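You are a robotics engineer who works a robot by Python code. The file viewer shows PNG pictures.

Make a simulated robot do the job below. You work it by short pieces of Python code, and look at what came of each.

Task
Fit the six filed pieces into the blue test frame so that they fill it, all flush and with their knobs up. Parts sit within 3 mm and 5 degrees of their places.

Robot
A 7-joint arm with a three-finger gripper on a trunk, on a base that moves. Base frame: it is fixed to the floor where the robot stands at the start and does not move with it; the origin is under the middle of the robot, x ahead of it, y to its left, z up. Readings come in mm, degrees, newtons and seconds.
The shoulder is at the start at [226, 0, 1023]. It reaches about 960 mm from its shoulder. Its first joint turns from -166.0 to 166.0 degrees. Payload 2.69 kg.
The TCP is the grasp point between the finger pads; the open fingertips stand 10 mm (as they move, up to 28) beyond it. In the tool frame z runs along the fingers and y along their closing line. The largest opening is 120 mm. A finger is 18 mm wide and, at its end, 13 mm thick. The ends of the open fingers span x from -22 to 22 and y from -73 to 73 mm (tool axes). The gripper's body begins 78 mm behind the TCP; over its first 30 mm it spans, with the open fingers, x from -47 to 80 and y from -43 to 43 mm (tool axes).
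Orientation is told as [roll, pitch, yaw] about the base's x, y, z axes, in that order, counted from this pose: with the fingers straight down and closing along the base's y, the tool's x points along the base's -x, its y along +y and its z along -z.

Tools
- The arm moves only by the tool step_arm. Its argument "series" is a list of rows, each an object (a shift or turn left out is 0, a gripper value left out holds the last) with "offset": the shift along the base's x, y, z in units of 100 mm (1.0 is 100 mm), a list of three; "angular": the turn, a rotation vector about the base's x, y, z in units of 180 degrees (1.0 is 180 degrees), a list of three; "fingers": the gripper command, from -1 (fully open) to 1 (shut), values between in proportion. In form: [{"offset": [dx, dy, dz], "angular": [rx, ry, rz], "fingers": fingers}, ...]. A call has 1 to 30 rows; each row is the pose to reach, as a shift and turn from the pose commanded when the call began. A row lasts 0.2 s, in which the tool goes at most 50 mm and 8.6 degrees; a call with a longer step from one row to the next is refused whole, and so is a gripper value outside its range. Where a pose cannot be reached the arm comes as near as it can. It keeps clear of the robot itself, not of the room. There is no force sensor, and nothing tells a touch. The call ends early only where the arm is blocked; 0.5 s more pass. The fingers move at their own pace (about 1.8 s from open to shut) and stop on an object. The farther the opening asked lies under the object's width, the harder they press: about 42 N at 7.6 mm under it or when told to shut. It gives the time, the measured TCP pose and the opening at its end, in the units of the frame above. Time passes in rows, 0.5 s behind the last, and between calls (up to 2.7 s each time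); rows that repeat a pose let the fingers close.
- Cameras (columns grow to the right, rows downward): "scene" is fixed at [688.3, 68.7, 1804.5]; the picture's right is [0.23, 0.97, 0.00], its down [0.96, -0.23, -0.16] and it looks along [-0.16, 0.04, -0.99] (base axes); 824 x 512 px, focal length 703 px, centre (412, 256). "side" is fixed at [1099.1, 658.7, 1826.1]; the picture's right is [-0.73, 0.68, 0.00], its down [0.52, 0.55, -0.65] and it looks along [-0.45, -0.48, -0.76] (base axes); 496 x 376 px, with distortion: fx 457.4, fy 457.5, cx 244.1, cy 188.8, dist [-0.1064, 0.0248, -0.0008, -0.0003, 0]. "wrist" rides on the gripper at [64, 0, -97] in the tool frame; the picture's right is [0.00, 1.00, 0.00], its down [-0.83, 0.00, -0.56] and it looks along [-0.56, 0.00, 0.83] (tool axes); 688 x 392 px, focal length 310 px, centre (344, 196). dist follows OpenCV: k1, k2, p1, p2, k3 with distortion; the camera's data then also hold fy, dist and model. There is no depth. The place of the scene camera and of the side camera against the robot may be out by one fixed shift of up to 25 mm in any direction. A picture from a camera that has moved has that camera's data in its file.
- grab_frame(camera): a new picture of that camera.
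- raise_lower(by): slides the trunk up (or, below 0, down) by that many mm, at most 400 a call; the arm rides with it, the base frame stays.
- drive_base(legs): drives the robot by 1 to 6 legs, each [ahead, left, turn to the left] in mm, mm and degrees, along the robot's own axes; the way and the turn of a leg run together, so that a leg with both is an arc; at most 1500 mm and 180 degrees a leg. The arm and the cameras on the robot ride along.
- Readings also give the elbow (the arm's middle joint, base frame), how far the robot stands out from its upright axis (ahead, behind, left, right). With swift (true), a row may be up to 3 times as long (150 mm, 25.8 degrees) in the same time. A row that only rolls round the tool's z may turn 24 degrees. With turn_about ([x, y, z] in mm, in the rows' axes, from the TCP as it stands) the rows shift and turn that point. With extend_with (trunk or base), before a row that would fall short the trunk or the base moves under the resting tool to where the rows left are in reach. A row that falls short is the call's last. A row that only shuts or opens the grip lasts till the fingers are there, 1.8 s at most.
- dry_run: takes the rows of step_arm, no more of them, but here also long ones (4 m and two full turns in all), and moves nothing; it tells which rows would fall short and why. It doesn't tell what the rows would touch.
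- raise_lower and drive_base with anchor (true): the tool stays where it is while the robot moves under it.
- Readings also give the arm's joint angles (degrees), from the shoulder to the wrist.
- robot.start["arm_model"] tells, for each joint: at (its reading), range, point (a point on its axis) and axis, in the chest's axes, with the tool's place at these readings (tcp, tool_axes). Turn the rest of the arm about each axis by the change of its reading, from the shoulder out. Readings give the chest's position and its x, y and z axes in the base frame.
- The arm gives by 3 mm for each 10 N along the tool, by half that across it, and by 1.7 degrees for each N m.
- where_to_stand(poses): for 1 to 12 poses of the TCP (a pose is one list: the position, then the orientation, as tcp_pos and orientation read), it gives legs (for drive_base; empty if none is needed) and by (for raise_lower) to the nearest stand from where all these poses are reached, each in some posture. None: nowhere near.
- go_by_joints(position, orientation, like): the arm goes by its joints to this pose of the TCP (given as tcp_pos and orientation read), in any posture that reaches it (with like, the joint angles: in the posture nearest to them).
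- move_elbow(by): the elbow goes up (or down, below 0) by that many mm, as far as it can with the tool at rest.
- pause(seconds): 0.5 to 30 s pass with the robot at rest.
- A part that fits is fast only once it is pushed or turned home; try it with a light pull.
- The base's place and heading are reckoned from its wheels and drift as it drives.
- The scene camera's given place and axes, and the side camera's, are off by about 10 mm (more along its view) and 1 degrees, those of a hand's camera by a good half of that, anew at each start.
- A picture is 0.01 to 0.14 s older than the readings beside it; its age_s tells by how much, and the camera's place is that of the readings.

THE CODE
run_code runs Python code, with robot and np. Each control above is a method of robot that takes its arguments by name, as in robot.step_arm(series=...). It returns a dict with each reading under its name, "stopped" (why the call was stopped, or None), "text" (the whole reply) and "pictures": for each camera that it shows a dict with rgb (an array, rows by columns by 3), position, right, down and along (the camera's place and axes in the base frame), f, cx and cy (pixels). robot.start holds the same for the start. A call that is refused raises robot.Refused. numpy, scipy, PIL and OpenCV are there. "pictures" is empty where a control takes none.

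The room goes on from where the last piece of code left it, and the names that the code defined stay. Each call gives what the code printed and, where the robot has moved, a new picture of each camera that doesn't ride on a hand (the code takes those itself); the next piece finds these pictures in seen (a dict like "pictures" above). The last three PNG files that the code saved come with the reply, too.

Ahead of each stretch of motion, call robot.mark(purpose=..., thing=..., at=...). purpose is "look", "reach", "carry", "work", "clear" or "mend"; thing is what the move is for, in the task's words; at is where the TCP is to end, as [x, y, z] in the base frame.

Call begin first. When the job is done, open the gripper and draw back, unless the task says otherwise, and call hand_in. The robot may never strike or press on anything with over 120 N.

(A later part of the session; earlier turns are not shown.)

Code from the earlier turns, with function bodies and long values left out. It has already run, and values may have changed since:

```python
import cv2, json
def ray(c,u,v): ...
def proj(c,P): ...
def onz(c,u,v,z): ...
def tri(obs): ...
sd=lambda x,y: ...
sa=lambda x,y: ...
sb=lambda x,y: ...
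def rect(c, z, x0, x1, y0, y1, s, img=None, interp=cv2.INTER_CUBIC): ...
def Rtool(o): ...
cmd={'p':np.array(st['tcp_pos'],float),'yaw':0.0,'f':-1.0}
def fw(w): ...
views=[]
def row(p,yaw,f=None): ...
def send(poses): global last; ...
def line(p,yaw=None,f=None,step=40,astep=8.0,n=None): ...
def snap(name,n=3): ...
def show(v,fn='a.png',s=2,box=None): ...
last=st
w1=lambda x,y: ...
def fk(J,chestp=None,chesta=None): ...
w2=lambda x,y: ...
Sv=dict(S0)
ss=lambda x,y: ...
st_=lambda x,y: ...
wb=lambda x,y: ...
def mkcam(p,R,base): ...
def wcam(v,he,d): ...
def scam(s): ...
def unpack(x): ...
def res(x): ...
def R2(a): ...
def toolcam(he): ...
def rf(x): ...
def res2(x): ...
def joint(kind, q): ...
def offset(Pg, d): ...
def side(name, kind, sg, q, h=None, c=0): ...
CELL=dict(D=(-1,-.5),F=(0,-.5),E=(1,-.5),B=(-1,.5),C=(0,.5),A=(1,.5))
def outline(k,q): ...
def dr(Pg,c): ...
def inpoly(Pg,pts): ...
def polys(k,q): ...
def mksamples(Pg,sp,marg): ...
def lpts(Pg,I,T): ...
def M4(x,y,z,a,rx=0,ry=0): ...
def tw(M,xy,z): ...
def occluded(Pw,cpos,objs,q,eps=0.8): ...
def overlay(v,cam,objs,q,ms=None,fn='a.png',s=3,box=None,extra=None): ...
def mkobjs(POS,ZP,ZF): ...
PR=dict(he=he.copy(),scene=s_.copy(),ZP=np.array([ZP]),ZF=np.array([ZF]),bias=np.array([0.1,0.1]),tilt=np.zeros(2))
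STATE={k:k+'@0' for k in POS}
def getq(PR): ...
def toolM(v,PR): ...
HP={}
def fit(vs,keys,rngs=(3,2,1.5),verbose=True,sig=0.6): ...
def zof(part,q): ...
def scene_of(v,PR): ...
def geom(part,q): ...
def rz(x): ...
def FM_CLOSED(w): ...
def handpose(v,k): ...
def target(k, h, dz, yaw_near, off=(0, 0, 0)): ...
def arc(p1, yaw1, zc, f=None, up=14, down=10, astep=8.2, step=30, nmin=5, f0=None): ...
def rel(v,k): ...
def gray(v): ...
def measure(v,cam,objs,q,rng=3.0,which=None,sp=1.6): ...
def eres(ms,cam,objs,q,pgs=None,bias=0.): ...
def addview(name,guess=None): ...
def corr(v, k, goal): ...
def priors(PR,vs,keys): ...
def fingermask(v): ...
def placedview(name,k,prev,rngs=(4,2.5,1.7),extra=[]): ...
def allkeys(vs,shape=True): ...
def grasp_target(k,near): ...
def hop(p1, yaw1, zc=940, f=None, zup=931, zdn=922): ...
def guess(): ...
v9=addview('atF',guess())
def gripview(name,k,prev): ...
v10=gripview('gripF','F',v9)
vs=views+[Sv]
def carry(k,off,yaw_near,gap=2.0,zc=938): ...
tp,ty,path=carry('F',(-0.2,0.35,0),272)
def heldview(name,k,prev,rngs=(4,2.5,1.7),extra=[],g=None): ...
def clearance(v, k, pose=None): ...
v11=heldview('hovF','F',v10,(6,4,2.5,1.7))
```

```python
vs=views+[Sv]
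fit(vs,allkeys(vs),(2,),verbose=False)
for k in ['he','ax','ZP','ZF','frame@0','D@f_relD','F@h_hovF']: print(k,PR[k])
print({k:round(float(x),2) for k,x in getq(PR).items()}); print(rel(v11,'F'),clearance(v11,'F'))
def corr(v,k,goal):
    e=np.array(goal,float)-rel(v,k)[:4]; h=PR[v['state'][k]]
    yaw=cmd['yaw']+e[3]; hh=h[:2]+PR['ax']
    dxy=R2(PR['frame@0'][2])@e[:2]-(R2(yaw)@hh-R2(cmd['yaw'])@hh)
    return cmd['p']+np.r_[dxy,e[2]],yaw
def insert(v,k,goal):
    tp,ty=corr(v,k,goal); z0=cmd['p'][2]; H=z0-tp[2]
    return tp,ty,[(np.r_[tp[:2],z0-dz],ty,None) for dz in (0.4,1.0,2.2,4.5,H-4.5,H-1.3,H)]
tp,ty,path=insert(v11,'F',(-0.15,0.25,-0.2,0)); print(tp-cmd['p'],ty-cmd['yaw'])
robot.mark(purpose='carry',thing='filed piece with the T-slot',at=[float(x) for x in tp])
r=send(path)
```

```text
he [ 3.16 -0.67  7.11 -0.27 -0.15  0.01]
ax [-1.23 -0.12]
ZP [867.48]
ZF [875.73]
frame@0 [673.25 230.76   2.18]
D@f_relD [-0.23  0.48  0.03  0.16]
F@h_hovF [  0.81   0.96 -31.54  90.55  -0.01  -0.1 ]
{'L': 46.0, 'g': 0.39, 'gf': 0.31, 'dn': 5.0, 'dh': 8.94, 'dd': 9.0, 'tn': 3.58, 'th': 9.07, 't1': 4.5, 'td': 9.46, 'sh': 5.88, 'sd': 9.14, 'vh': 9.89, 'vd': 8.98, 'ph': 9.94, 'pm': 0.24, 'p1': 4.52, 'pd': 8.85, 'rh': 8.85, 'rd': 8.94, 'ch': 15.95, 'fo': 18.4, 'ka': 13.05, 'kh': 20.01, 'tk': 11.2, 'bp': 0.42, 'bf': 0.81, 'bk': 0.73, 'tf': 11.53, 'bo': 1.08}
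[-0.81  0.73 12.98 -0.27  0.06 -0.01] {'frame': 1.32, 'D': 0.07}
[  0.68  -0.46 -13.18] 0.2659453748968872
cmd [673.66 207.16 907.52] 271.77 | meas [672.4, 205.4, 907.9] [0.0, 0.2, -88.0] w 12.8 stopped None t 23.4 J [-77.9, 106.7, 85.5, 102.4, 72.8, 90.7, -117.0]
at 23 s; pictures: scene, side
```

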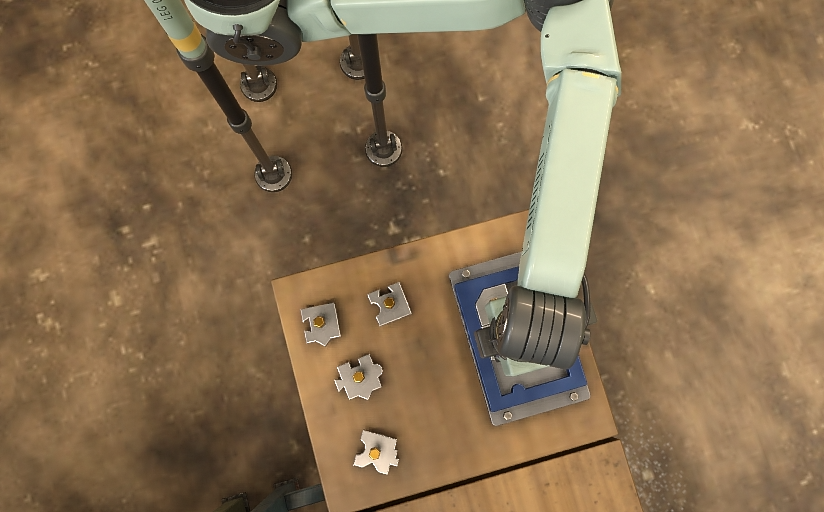

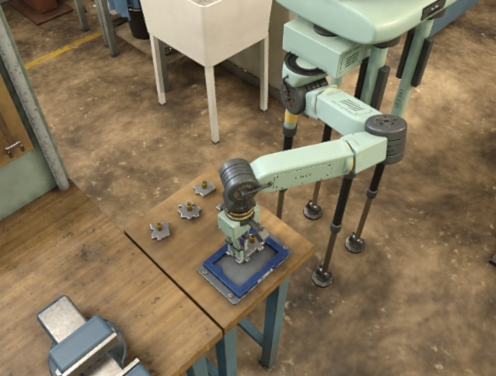

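```python
v12=heldview('lowF','F',v11,(6,4,2.5,1.7),g=PR['d_hovF']); print(clearance(v12,'F'))
overlay(v12,*scene_of(v12,PR),getq(PR),v12['ms'],s=3,box=(60,0,620,330))
show(v12,'b.png',6,(170,60,430,240))
```

```text
lowF D.t:81/0.31 D.k:18/0.19 F.t:43/0.14 F.k:9/0.13 B.t:49/0.18 B.b:1/0.46 C.t:98/0.18 C.b:16/0.09 A.t:1/0.21 A.b:4/0.12 fr.i:58/0.19 fr.f:77/0.08
d_lowF [-0.45  0.83  0.01  0.23 -0.03  0.1 ] +- [0.07 0.06 0.06 0.02 0.05 0.02]
F@h_lowF [  0.81   1.02 -31.56  90.62  -0.    -0.2 ] +- [0.09 0.11 0.14 0.25 0.28 0.27]
rel [ 0.13 -0.46  0.23  0.3   0.02 -0.03] d-guess [-0.3  -0.41  0.01  0.23 -0.03  0.1 ]
{'frame': 0.12, 'D': -0.29}
at 23 s; pictures: a.png, b.png
```

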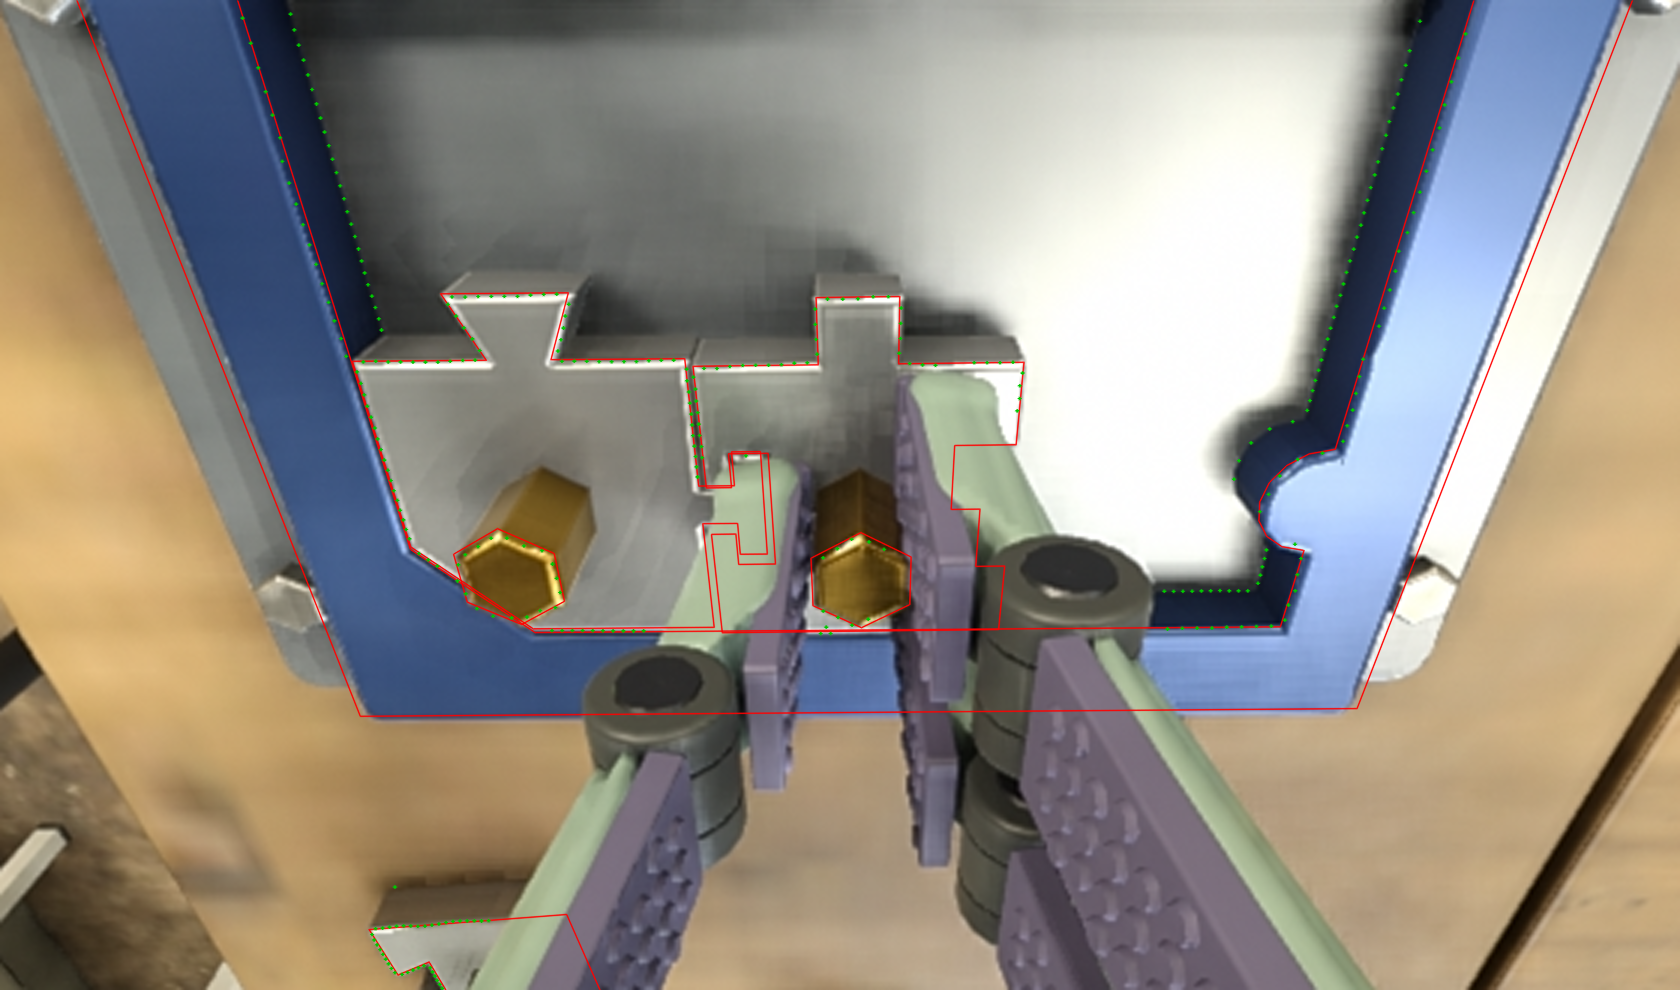

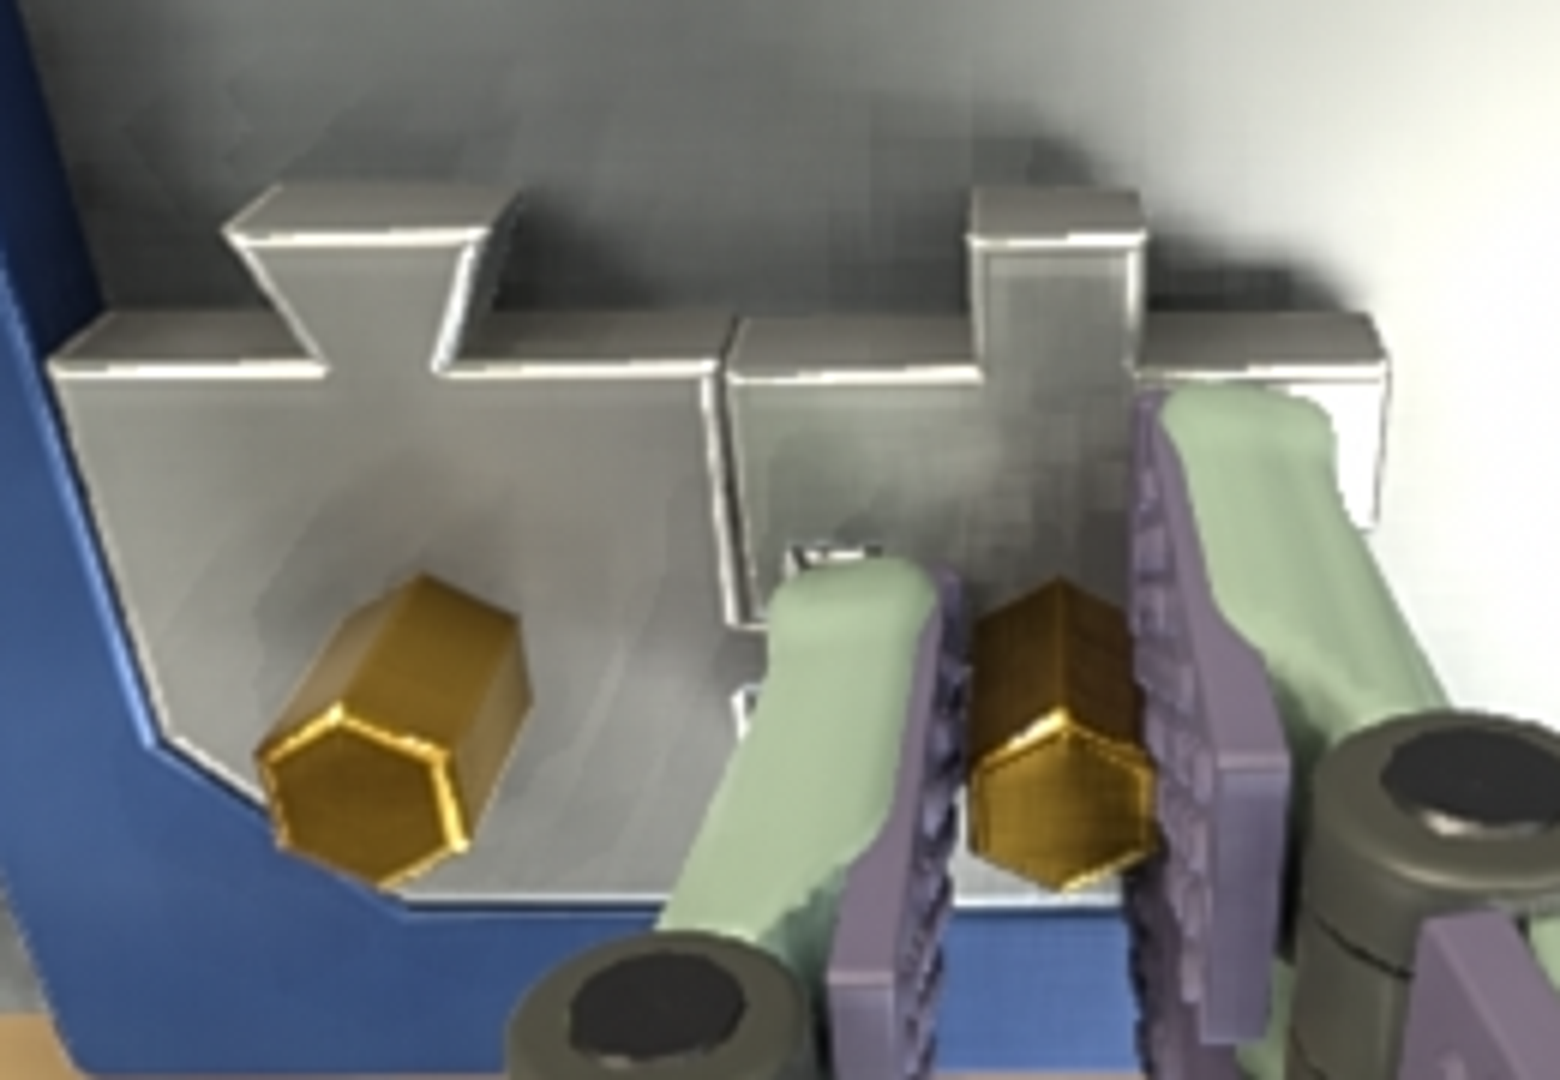

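```python
def release(k,v):
    r_=rel(v,k); ins=k+'@f_'+v['name']; PR[ins]=np.array([r_[0],r_[1],r_[3],0.]); STATE[k]=ins
def fresh(tag,sig=(0.4,0.4,0.5,0.1)):
    # placed pieces may have shifted: give them new unknowns
    ks=[]
    for k,ins in STATE.items():
        if '@f' in ins:
            n=k+'@f_'+tag; PR[n]=PR[ins].copy(); HP[n]=(np.r_[PR[ins][:3],0.05],np.array(sig)); STATE[k]=n; ks.append(n)
    return ks
ks=fresh('lowF'); v12['state']=dict(STATE); fit([v12],ks+['d_lowF','F@h_lowF'],(2,1.7)); print(rel(v12,'F'))
release('F',v12)
robot.mark(purpose='clear',thing='filed piece with the T-slot',at=[float(x) for x in cmd['p']])
r=send([(cmd['p'],cmd['yaw'],fw(25))])
tp,ty=grasp_target('E',151); print(tp,ty)
path=hop(tp,ty,f=fw(30))
print(len(path),robot.dry_run(series=[row(*a) for a in path])['text'])
robot.mark(purpose='reach',thing='filed piece with the stepped tab',at=[float(x) for x in tp])
r=send(path)
```

```text
lowF D.t:80/0.11 D.k:18/0.18 F.t:43/0.14 F.k:9/0.13 B.t:49/0.16 B.b:3/1.14 C.t:98/0.17 C.b:16/0.09 A.t:1/0.18 A.b:4/0.12 fr.i:58/0.18 fr.f:77/0.10
D@f_lowF [ 0.05  0.15 -0.05  0.04] +- [0.09 0.12 0.17 0.09]
d_lowF [-0.39  0.72 -0.03  0.23  0.01  0.09] +- [0.08 0.12 0.06 0.03 0.05 0.02]
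F@h_lowF [  0.81   1.02 -31.56  90.62  -0.    -0.2 ] +- [0.09 0.11 0.14 0.25 0.28 0.27]
[ 0.17 -0.56  0.2   0.3   0.03  0.01]
cmd [673.66 207.16 907.52] 271.77 | meas [672.0, 207.0, 907.5] [0.1, 0.1, -88.0] w 25.1 stopped None t 23.9 J [-78.0, 106.7, 85.5, 102.3, 72.8, 90.7, -117.0]
[774.71  13.68 899.08] 151.17355862283398
22 every row is in reach
cmd [774.71  13.68 899.08] 151.17 | meas [772.9, 13.4, 900.8] [0.0, -0.1, 151.2] w 30.0 stopped None t 28.8 J [-47.0, 99.3, 83.0, 89.9, 80.7, 97.0, -15.3]
at 29 s; pictures: scene, side
```

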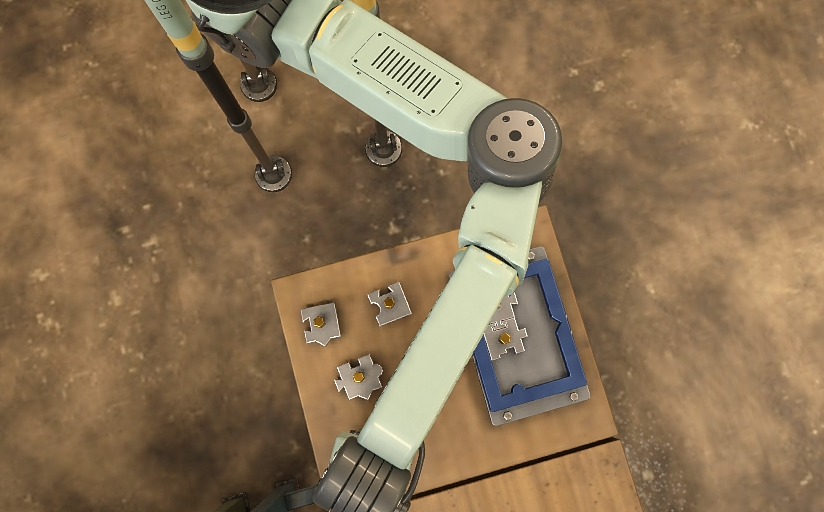

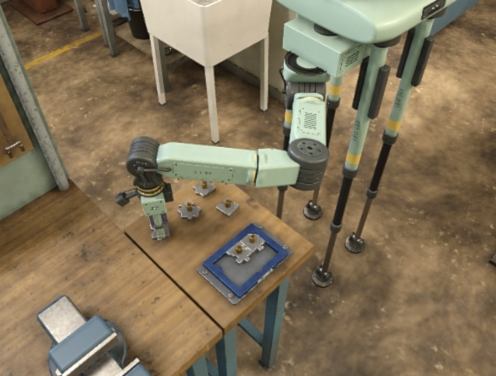

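```python
v13=addview('atE',guess()); fit([v13],['d_atE'],(6,4,2.5,1.7)); print(handpose(v13,'E'), PR['d_atE']-guess())
overlay(v13,*scene_of(v13,PR),getq(PR),v13['ms'],s=2)
```

```text
atE F.t:21/0.14 E.t:50/0.18 E.k:18/0.15 E.b:1/0.02 B.t:64/0.12 B.b:17/0.10 C.t:30/0.23 C.b:1/0.01 A.t:12/0.11 A.b:1/0.19 fr.i:48/0.17 fr.f:32/0.05
d_atE [ 0.51 -0.7   0.63  0.14  0.04  0.2 ] +- [0.08 0.08 0.2  0.03 0.05 0.03]
[ -0.51   0.18 -32.22  89.8    0.     0.  ] [-0.63 -0.2   0.63  0.14  0.04  0.2 ]
at 29 s; pictures: a.png
```

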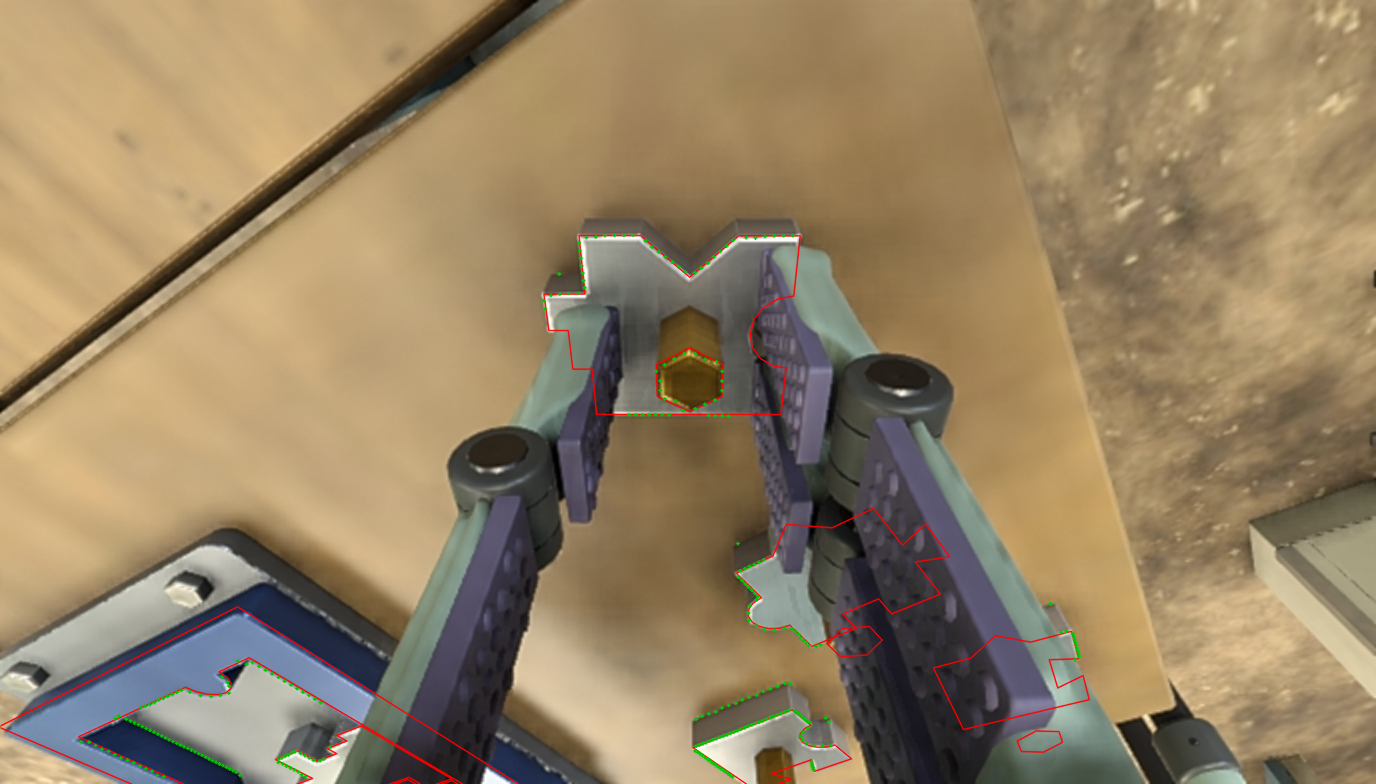

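```python
r=send([(cmd['p'],cmd['yaw'],1.0)])
```

```text
cmd [774.71  13.68 899.08] 151.17 | meas [773.5, 12.8, 899.1] [0.0, 0.0, 151.2] w 13.8 stopped None t 29.9 J [-47.2, 99.2, 83.0, 90.1, 80.7, 96.9, -15.3]
at 30 s; pictures: scene, side
```

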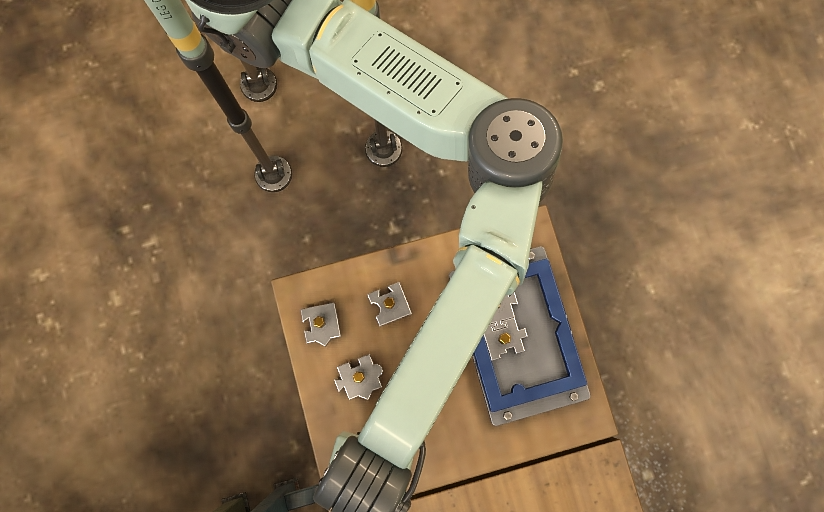

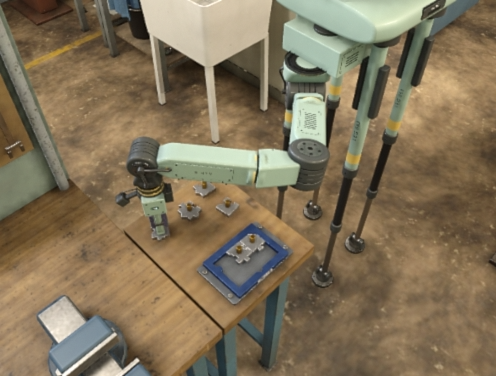

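```python
v14=gripview('gripE','E',v13)
print('width',last['width'])
h=PR[STATE['E']]
assert 11.5<last['width']<14.5 and abs(h[0])<2 and abs(h[3]-90)<3
tp,ty,path=carry('E',(0.05,-0.15,0),272)
print(tp,ty,len(path),robot.dry_run(series=[row(*a) for a in path])['text'])
robot.mark(purpose='carry',thing='filed piece with the stepped tab',at=[float(tp[0]),float(tp[1]),float(tp[2]-13)])
r=send(path)
```

```text
gripE F.t:38/0.18 E.t:50/0.13 E.k:9/0.10 B.t:44/0.08 B.b:15/0.12 C.t:10/0.06 A.t:30/0.21 A.b:4/0.12 fr.i:47/0.07 fr.f:30/0.08
E@h_gripE [ -0.68   0.85 -31.4   89.97  -0.    -0.01] +- [0.09 0.08 0.14 0.21 0.19 0.19]
d-guess [-0.93 -0.57 -0.23  0.08 -0.08  0.03]
width 13.8
[719.49 207.44 920.63] 272.20802551260647 22 every row is in reach
cmd [719.49 207.44 920.63] 272.21 | meas [717.6, 207.0, 920.1] [0.0, 0.0, -87.7] w 13.4 stopped None t 34.6 J [-70.8, 106.4, 86.1, 92.2, 73.4, 93.0, -114.8]
at 35 s; pictures: scene, side
```

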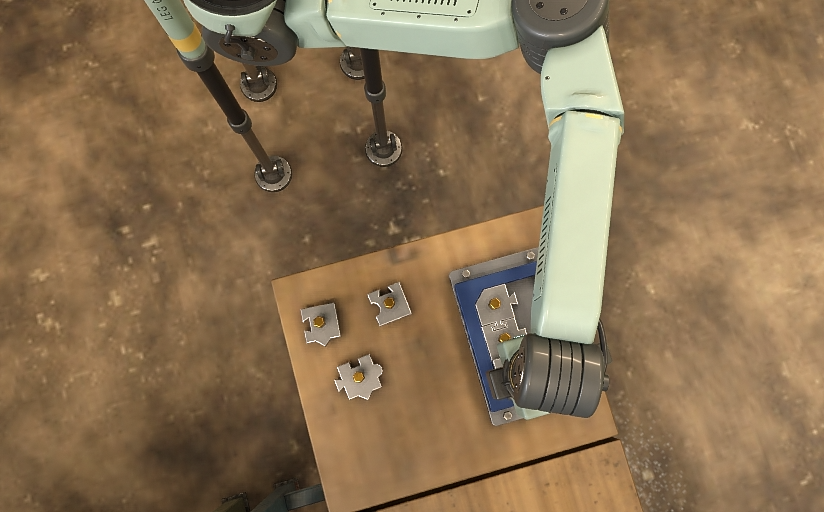

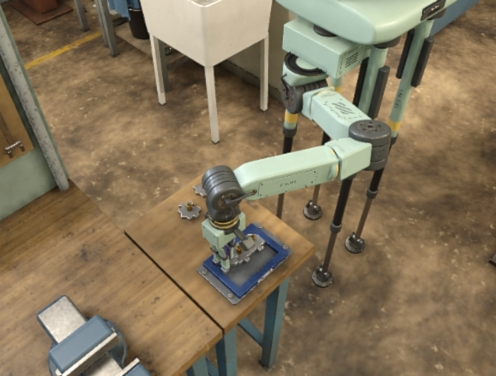

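```python
ks=fresh('hovE')
v15=heldview('hovE','E',v14,(6,4,2.5)); fit([v15],ks+['d_hovE',STATE['E']],(2,1.7)); print(rel(v15,'E'),clearance(v15,'E'))
overlay(v15,*scene_of(v15,PR),getq(PR),v15['ms'],s=3,box=(0,0,560,330))
```

```text
hovE D.t:111/0.18 D.k:18/0.21 F.t:90/0.17 F.k:18/0.15 E.t:49/0.15 E.k:9/0.16 B.t:93/0.13 B.k:18/0.10 B.b:18/0.18 C.t:56/0.11 C.k:14/0.27 C.b:9/0.09 A.t:36/0.22 A.b:7/0.13 fr.i:32/0.27 fr.f:49/0.05
d_hovE [-0.44  0.89 -0.53  0.05 -0.14  0.06] +- [0.06 0.06 0.09 0.02 0.04 0.02]
E@h_hovE [ -0.3    0.79 -31.43  88.04   0.06  -0.05] +- [0.1  0.08 0.14 0.23 0.27 0.28]
rel [-0.22 -0.84 12.94 -1.87  0.   -0.21] d-guess [-0.28 -0.34 -0.53  0.05 -0.14  0.06]
hovE D.t:111/0.15 D.k:18/0.19 F.t:90/0.13 F.k:18/0.11 E.t:50/0.14 E.k:9/0.17 B.t:93/0.13 B.k:18/0.08 B.b:18/0.17 C.t:56/0.10 C.k:13/0.14 C.b:9/0.07 A.t:36/0.18 A.b:7/0.13 fr.i:32/0.21 fr.f:49/0.06
D@f_hovE [ 0.04 -0.05 -0.08  0.04] +- [0.09 0.16 0.14 0.09]
F@f_hovE [ 0.18 -0.6   0.14  0.03] +- [0.09 0.17 0.15 0.09]
d_hovE [-0.43  0.71 -0.56  0.07 -0.13  0.05] +- [0.08 0.2  0.11 0.03 0.05 0.03]
E@h_hovE [ -0.32   0.81 -31.42  88.17   0.03  -0.06] +- [0.1  0.08 0.14 0.22 0.27 0.28]
[-0.2  -0.98 12.91 -1.75  0.01 -0.16] {'frame': -0.97, 'F': -0.26}
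at 35 s; pictures: a.png
```

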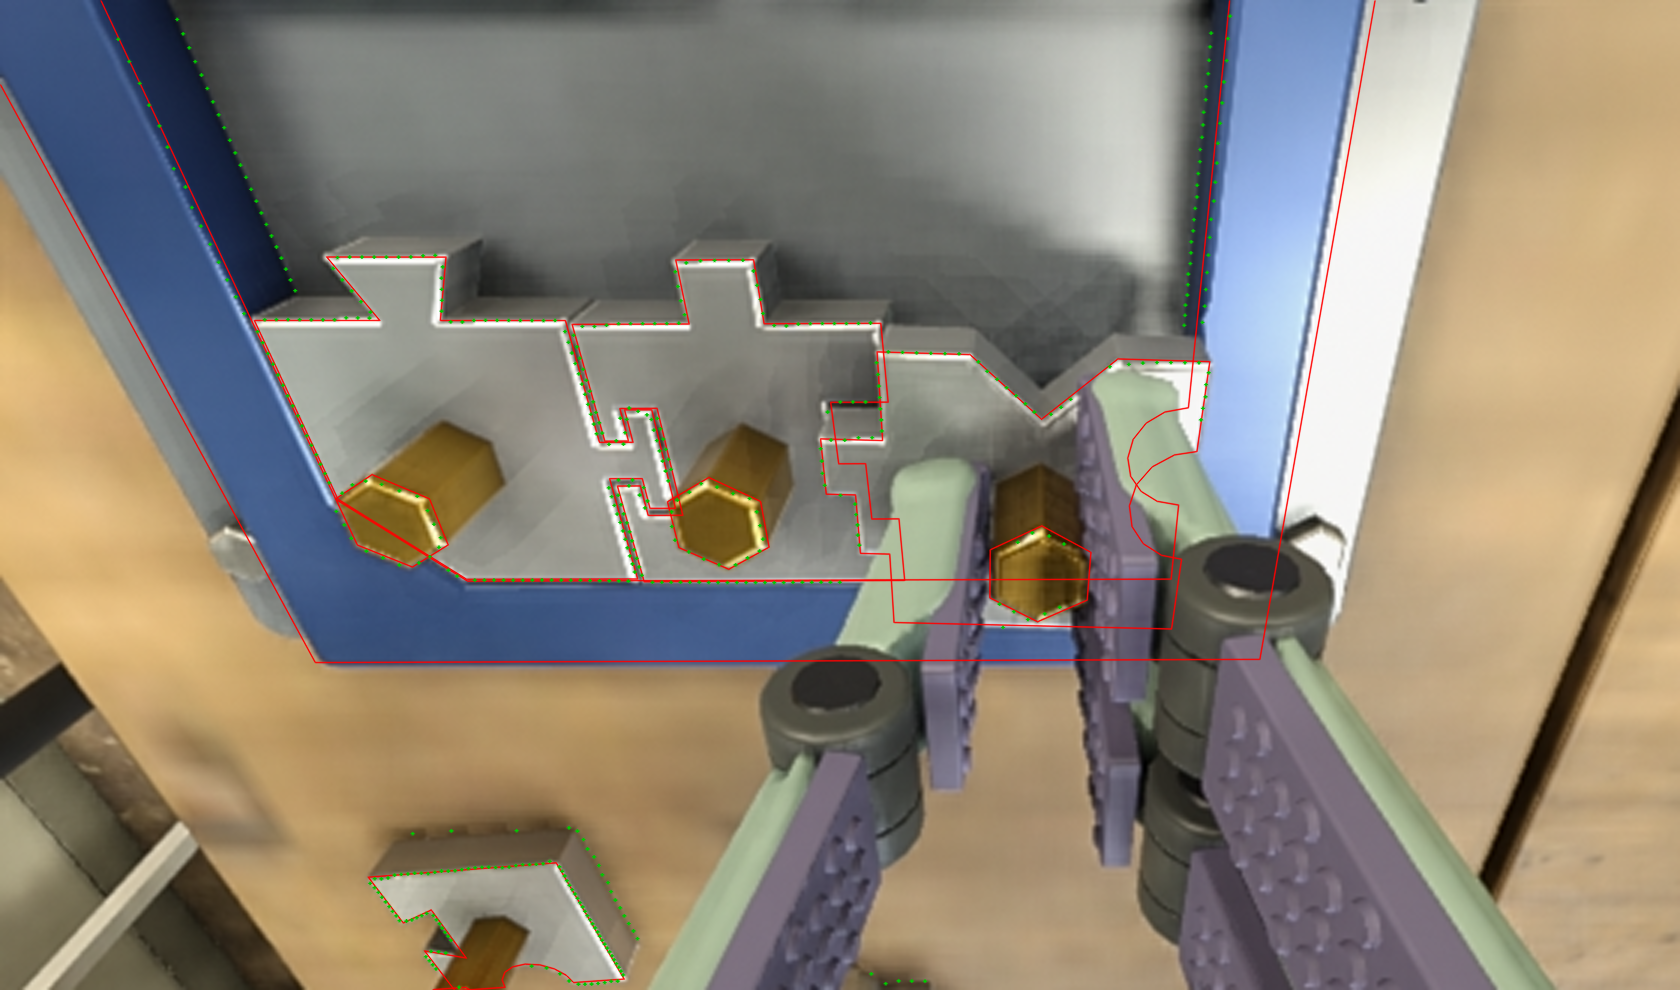

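```python
tp,ty=corr(v15,'E',(0.1,-0.2,12.1,0.05)); print(tp-cmd['p'],ty-cmd['yaw'],clearance(v15,'E',(0.1,-0.2,0.05)))
robot.mark(purpose='carry',thing='filed piece with the stepped tab',at=[float(tp[0]),float(tp[1]),float(tp[2]-12.3)])
r=send([(tp+[0,0,0.4],ty,None),(tp+[0,0,0.1],ty,None),(tp,ty,None)])
```

```text
[ 0.32  0.77 -0.81] 1.802989324915245 {'frame': 0.47, 'F': 0.44}
cmd [719.81 208.21 919.82] 274.01 | meas [718.1, 208.2, 918.9] [0.1, -0.2, -86.1] w 13.4 stopped None t 35.3 J [-70.8, 106.5, 86.2, 92.0, 73.3, 92.9, -116.1]
at 35 s; pictures: scene, side
```

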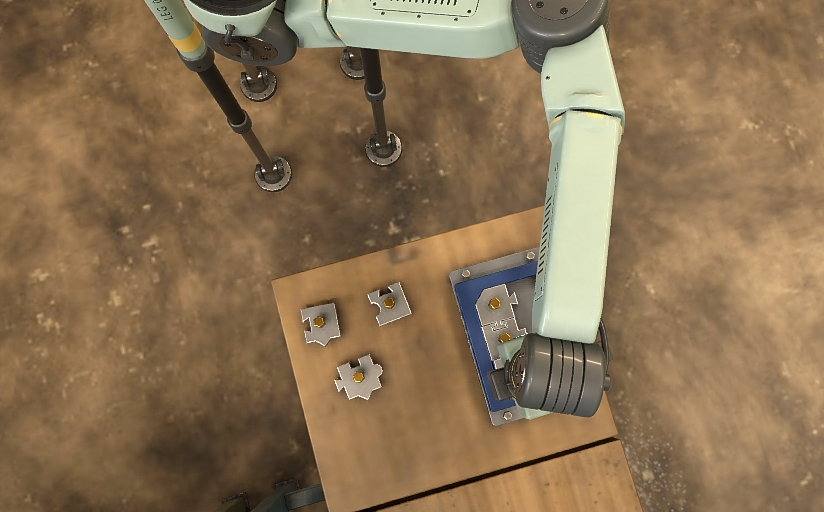

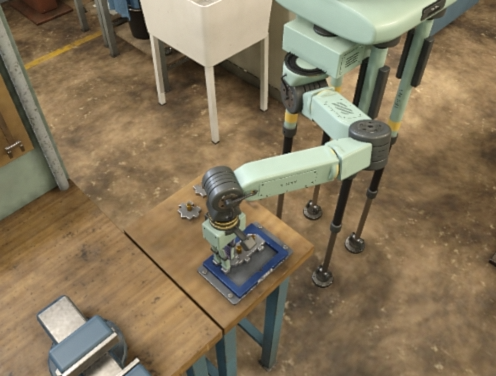

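```python
v16=heldview('alE','E',v15,(4,2.5,1.7),g=PR['d_hovE']); print(clearance(v16,'E'))
overlay(v16,*scene_of(v16,PR),getq(PR),v16['ms'],s=6,box=(220,70,460,240))
```

```text
alE D.t:112/0.21 D.k:18/0.14 F.t:88/0.14 F.k:18/0.09 E.t:50/0.17 E.k:9/0.16 B.t:93/0.12 B.k:18/0.07 B.b:20/0.09 C.t:55/0.12 C.k:9/0.17 C.b:8/0.06 A.t:35/0.17 A.b:9/0.16 fr.i:30/0.21 fr.f:47/0.06
d_alE [-0.76  1.27 -0.2   0.02 -0.13 -0.2 ] +- [0.06 0.06 0.09 0.02 0.04 0.02]
E@h_alE [ -0.27   0.8  -31.46  88.08   0.06  -0.14] +- [0.1  0.08 0.14 0.24 0.27 0.27]
rel [-0.18  0.28 12.43 -0.29 -0.13 -0.2 ] d-guess [-0.56  0.04 -0.2   0.02 -0.13 -0.2 ]
{'frame': 0.56, 'F': -0.23}
at 35 s; pictures: a.png
```

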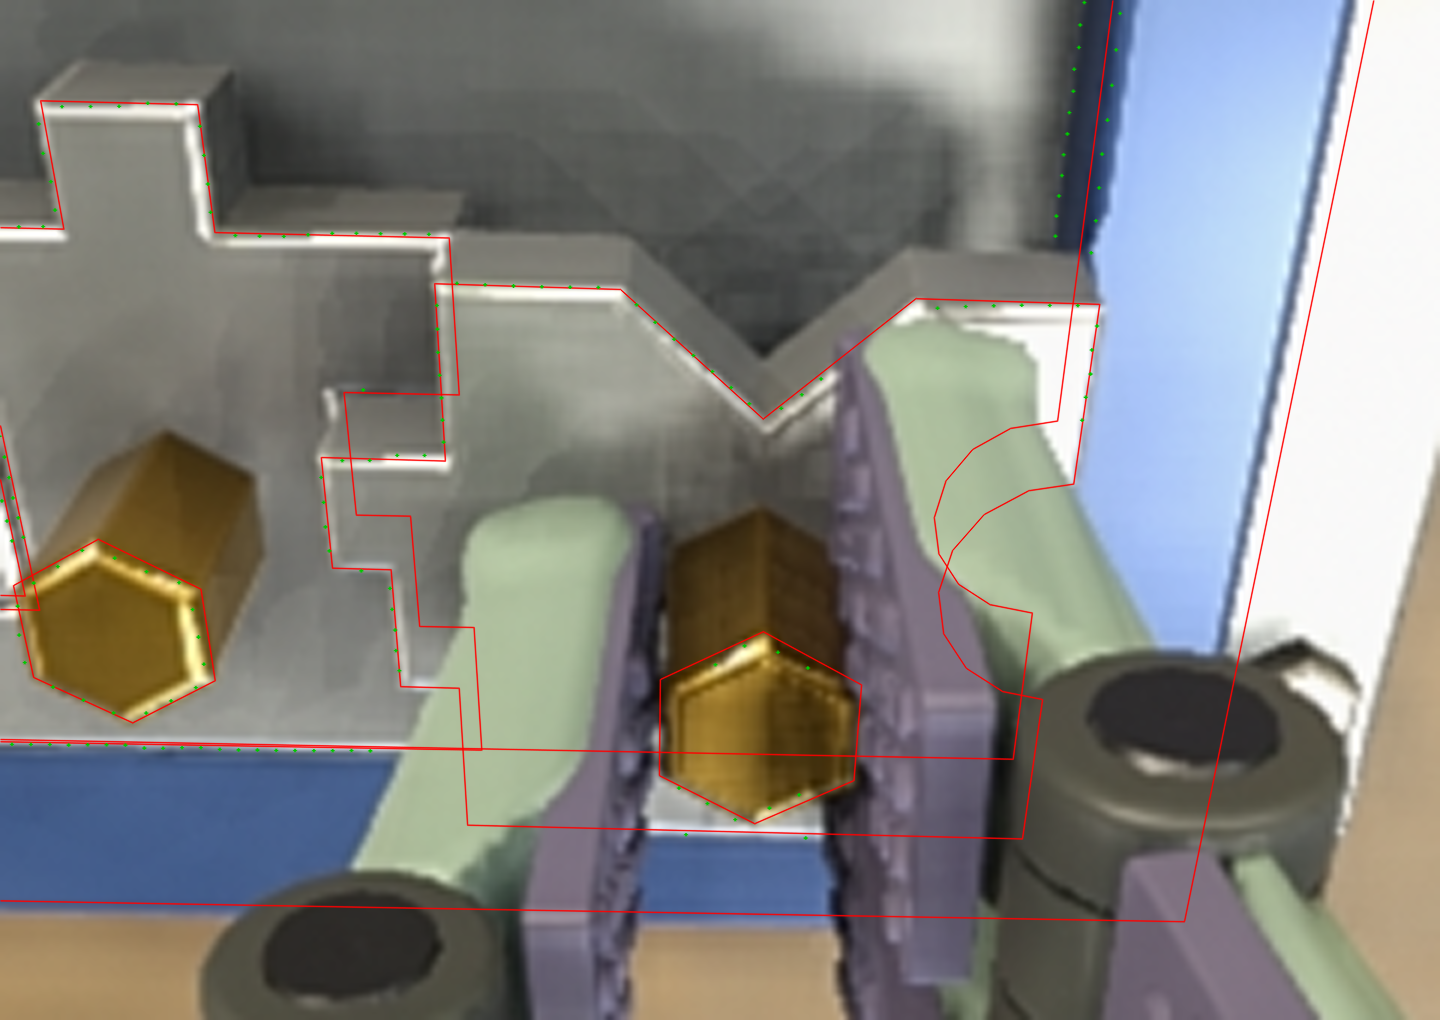

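```python
tp,ty=corr(v16,'E',(0.08,0.08,-0.3,-0.1)); z0=cmd['p'][2]; H=z0-tp[2]; print(tp-cmd['p'],ty-cmd['yaw'])
path=[(np.r_[tp[:2],z0-dz],ty,None) for dz in (0.5,1.5,3.5,H-4.5,H-1.3,H)]
robot.mark(purpose='carry',thing='filed piece with the stepped tab',at=[float(x) for x in tp])
r=send(path)
```

```text
[  0.27  -0.19 -12.73] 0.19301567043174828
cmd [720.08 208.02 907.08] 274.2 | meas [719.6, 208.0, 907.1] [0.0, -0.2, -85.7] w 13.4 stopped None t 36.7 J [-70.7, 105.7, 87.2, 92.6, 74.1, 91.9, -116.9]
at 37 s; pictures: scene, side
```

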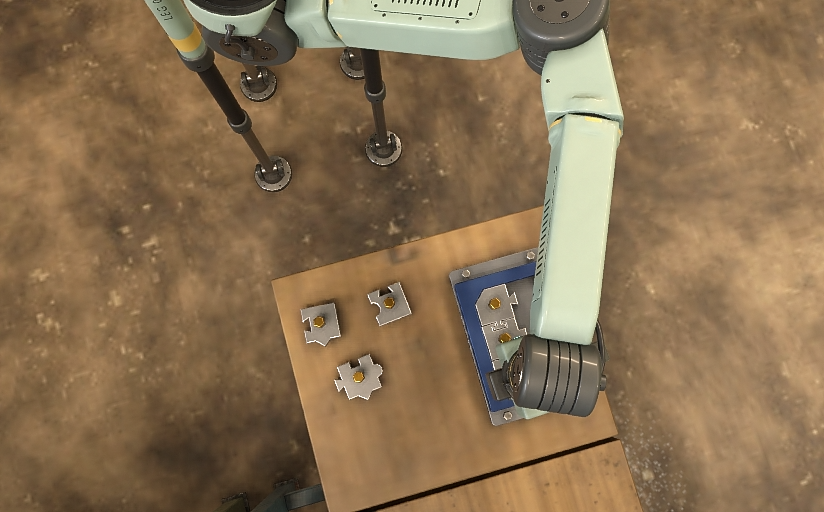

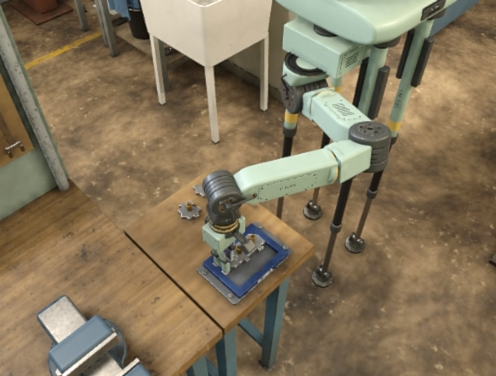

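```python
ks=fresh('lowE')
v17=heldview('lowE','E',v16,(6,4,2.5),g=PR['d_alE']); fit([v17],ks+['d_lowE',STATE['E']],(2,1.7)); print(rel(v17,'E'),clearance(v17,'E'))
overlay(v17,*scene_of(v17,PR),getq(PR),v17['ms'],s=3,box=(0,0,560,330))
show(v17,'b.png',6,(200,60,460,240))
```

```text
lowE D.t:112/0.19 D.k:18/0.14 F.t:103/0.20 F.k:18/0.10 E.t:50/0.16 E.k:9/0.14 B.t:92/0.17 B.k:18/0.07 B.b:23/0.17 C.t:50/0.14 C.b:8/0.13 A.t:31/0.26 A.b:9/0.16 fr.i:37/0.31 fr.f:44/0.08
d_lowE [-0.46  0.89  0.37  0.04 -0.09  0.05] +- [0.05 0.06 0.08 0.02 0.04 0.02]
E@h_lowE [ -0.1    0.82 -31.46  88.03   0.06  -0.2 ] +- [0.1  0.08 0.14 0.23 0.28 0.27]
rel [ 0.37 -0.45  0.25  0.1  -0.17 -0.16] d-guess [-0.25 -0.33  0.37  0.04 -0.09  0.05]
lowE D.t:112/0.18 D.k:17/0.15 F.t:104/0.15 F.k:18/0.09 E.t:50/0.15 E.k:9/0.15 B.t:92/0.17 B.k:18/0.06 B.b:18/0.15 C.t:50/0.16 C.b:8/0.13 A.t:30/0.22 A.b:10/0.16 fr.i:33/0.23 fr.f:44/0.05
D@f_lowE [-0.02 -0.12 -0.23  0.04] +- [0.09 0.16 0.13 0.09]
F@f_lowE [ 0.14 -0.54  0.49  0.03] +- [0.08 0.18 0.13 0.09]
d_lowE [-0.48  0.95  0.41  0.04 -0.1   0.07] +- [0.07 0.2  0.11 0.03 0.05 0.03]
E@h_lowE [ -0.11   0.82 -31.46  88.01   0.06  -0.21] +- [0.1  0.08 0.14 0.23 0.28 0.27]
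[ 0.35 -0.39  0.3   0.1  -0.18 -0.17] {'frame': 0.2, 'F': 0.69}
at 37 s; pictures: a.png, b.png
```

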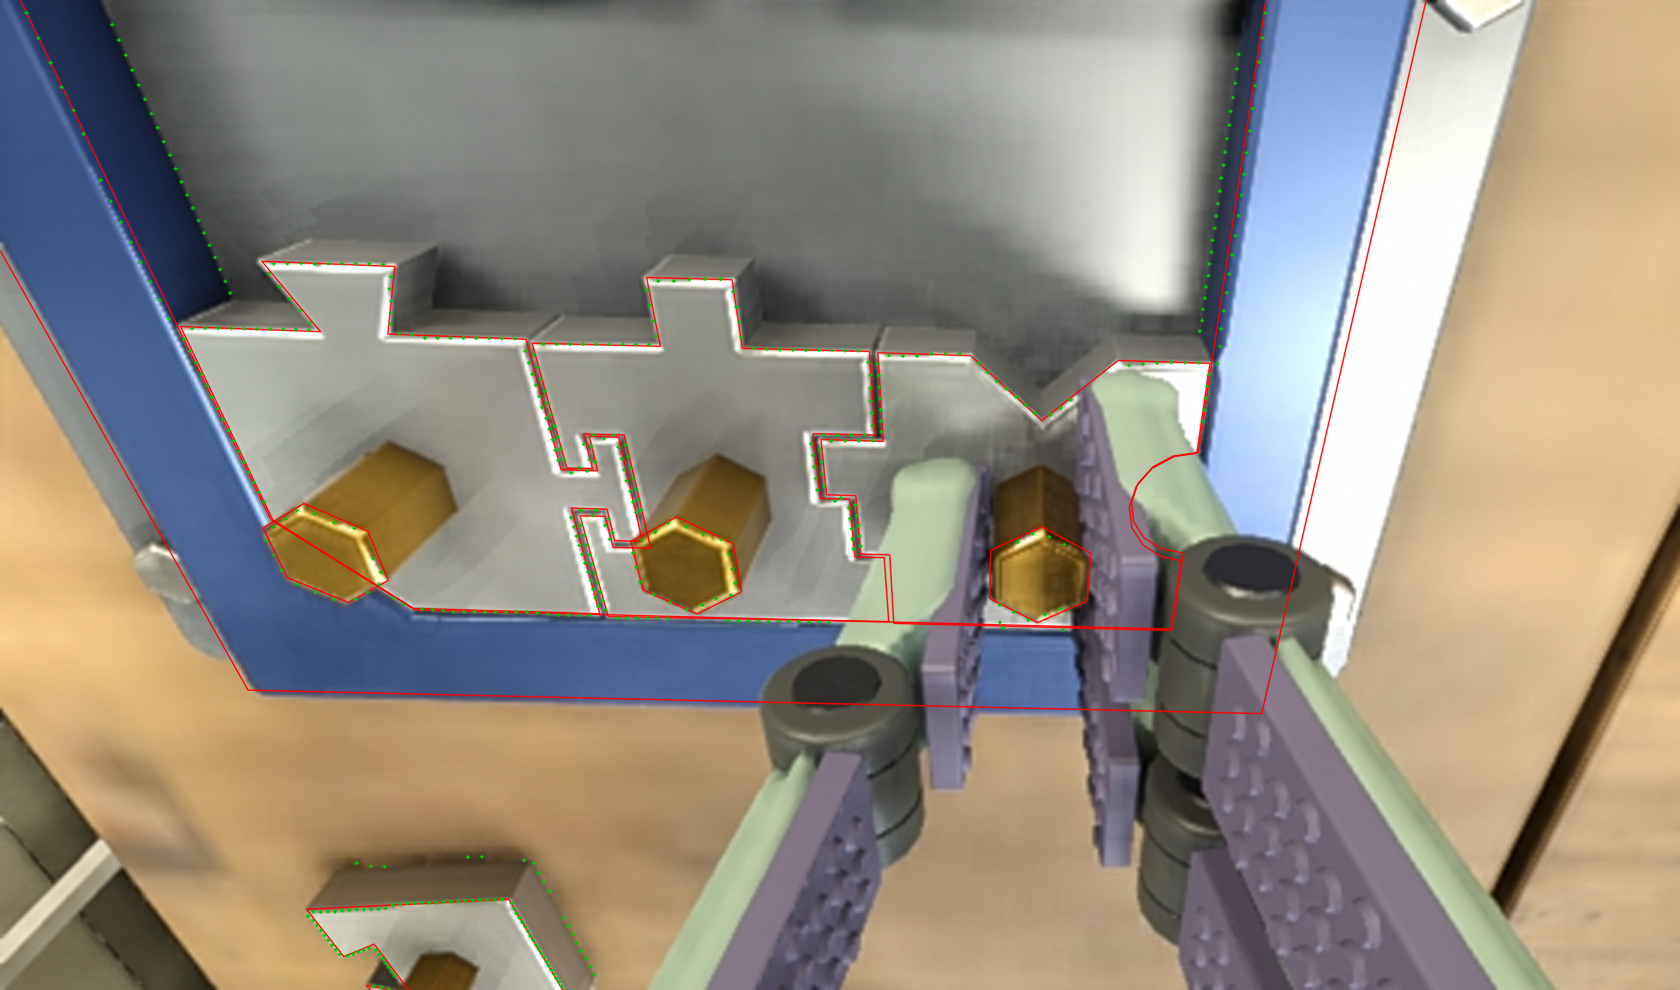

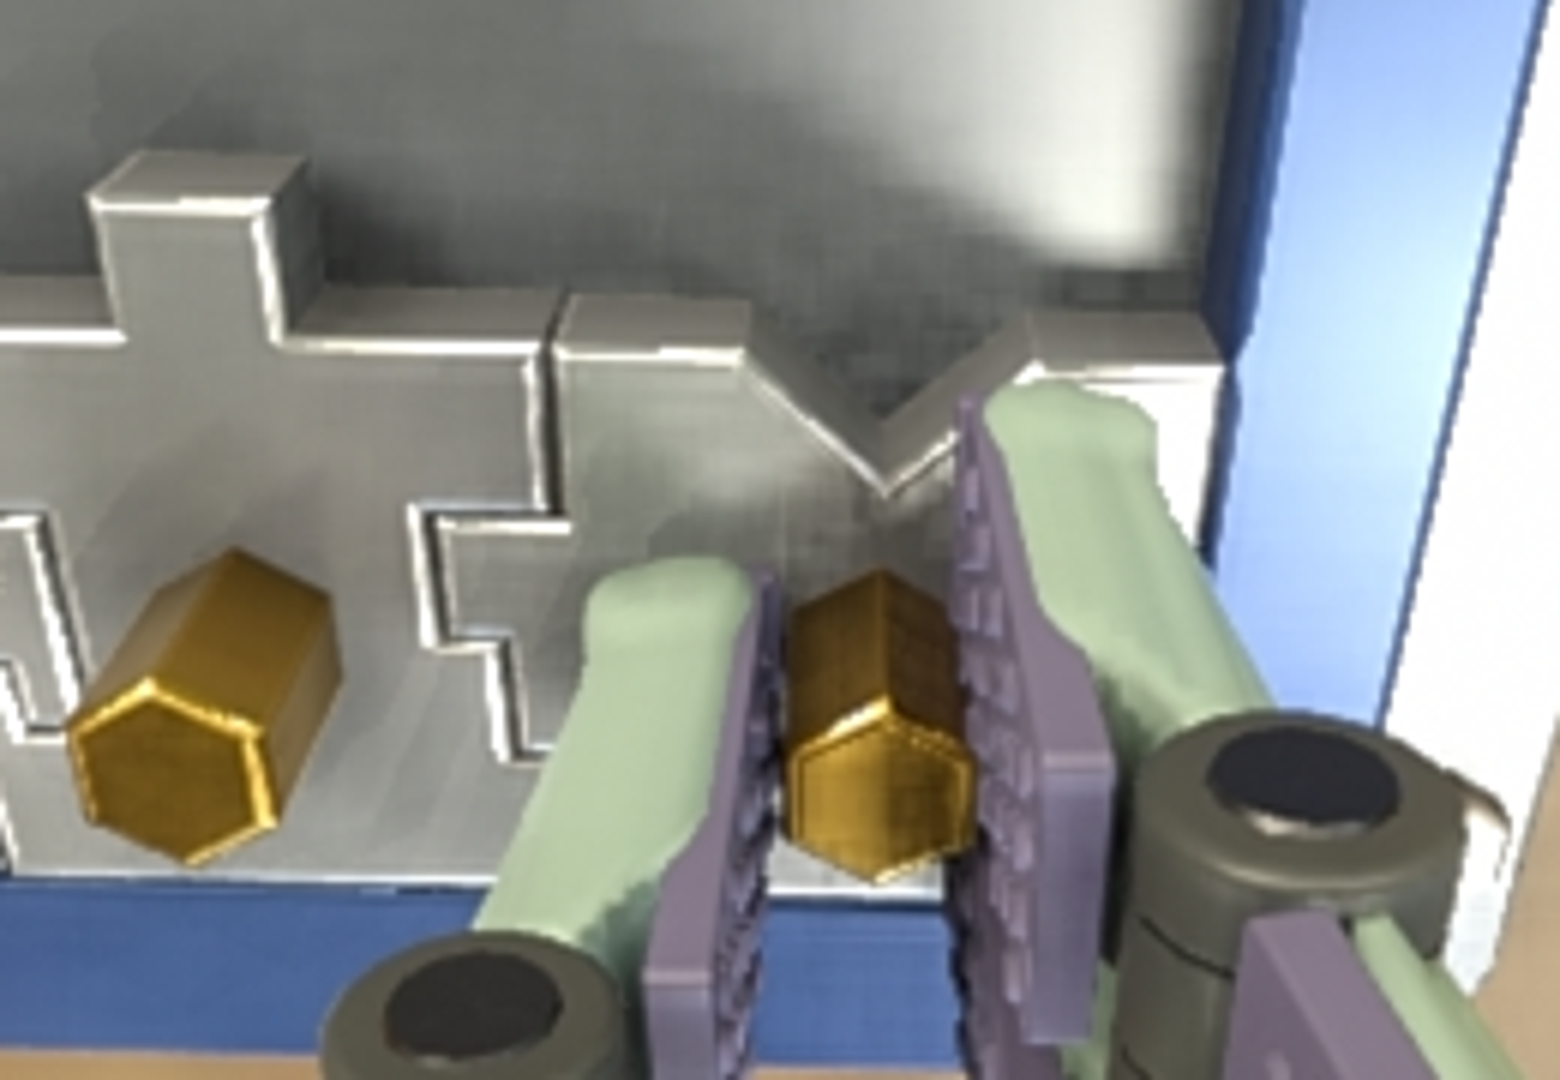

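```python
release('E',v17)
robot.mark(purpose='clear',thing='filed piece with the stepped tab',at=[float(x) for x in cmd['p']])
r=send([(cmd['p'],cmd['yaw'],fw(25))])
tp,ty=grasp_target('B',188); tp[:2]+=[0.3,0.2]; print(tp,ty)
path=hop(tp,ty,f=fw(30))
print(len(path),robot.dry_run(series=[row(*a) for a in path])['text'])
robot.mark(purpose='reach',thing='filed corner piece with two notches',at=[float(x) for x in tp])
r=send(path)
```

```text
cmd [720.08 208.02 907.08] 274.2 | meas [718.7, 206.8, 909.5] [0.1, -0.2, -85.7] w 25.0 stopped None t 37.5 J [-70.7, 105.7, 87.2, 92.6, 74.1, 91.9, -116.9]
[593.5   74.05 899.08] 188.15148676869325
17 every row is in reach
cmd [593.5   74.05 899.08] 188.15 | meas [593.4, 73.1, 900.2] [0.0, 0.0, -171.8] w 30.4 stopped None t 41.2 J [-75.6, 99.1, 75.8, 125.8, 74.3, 96.0, -60.3]
at 41 s; pictures: scene, side
```

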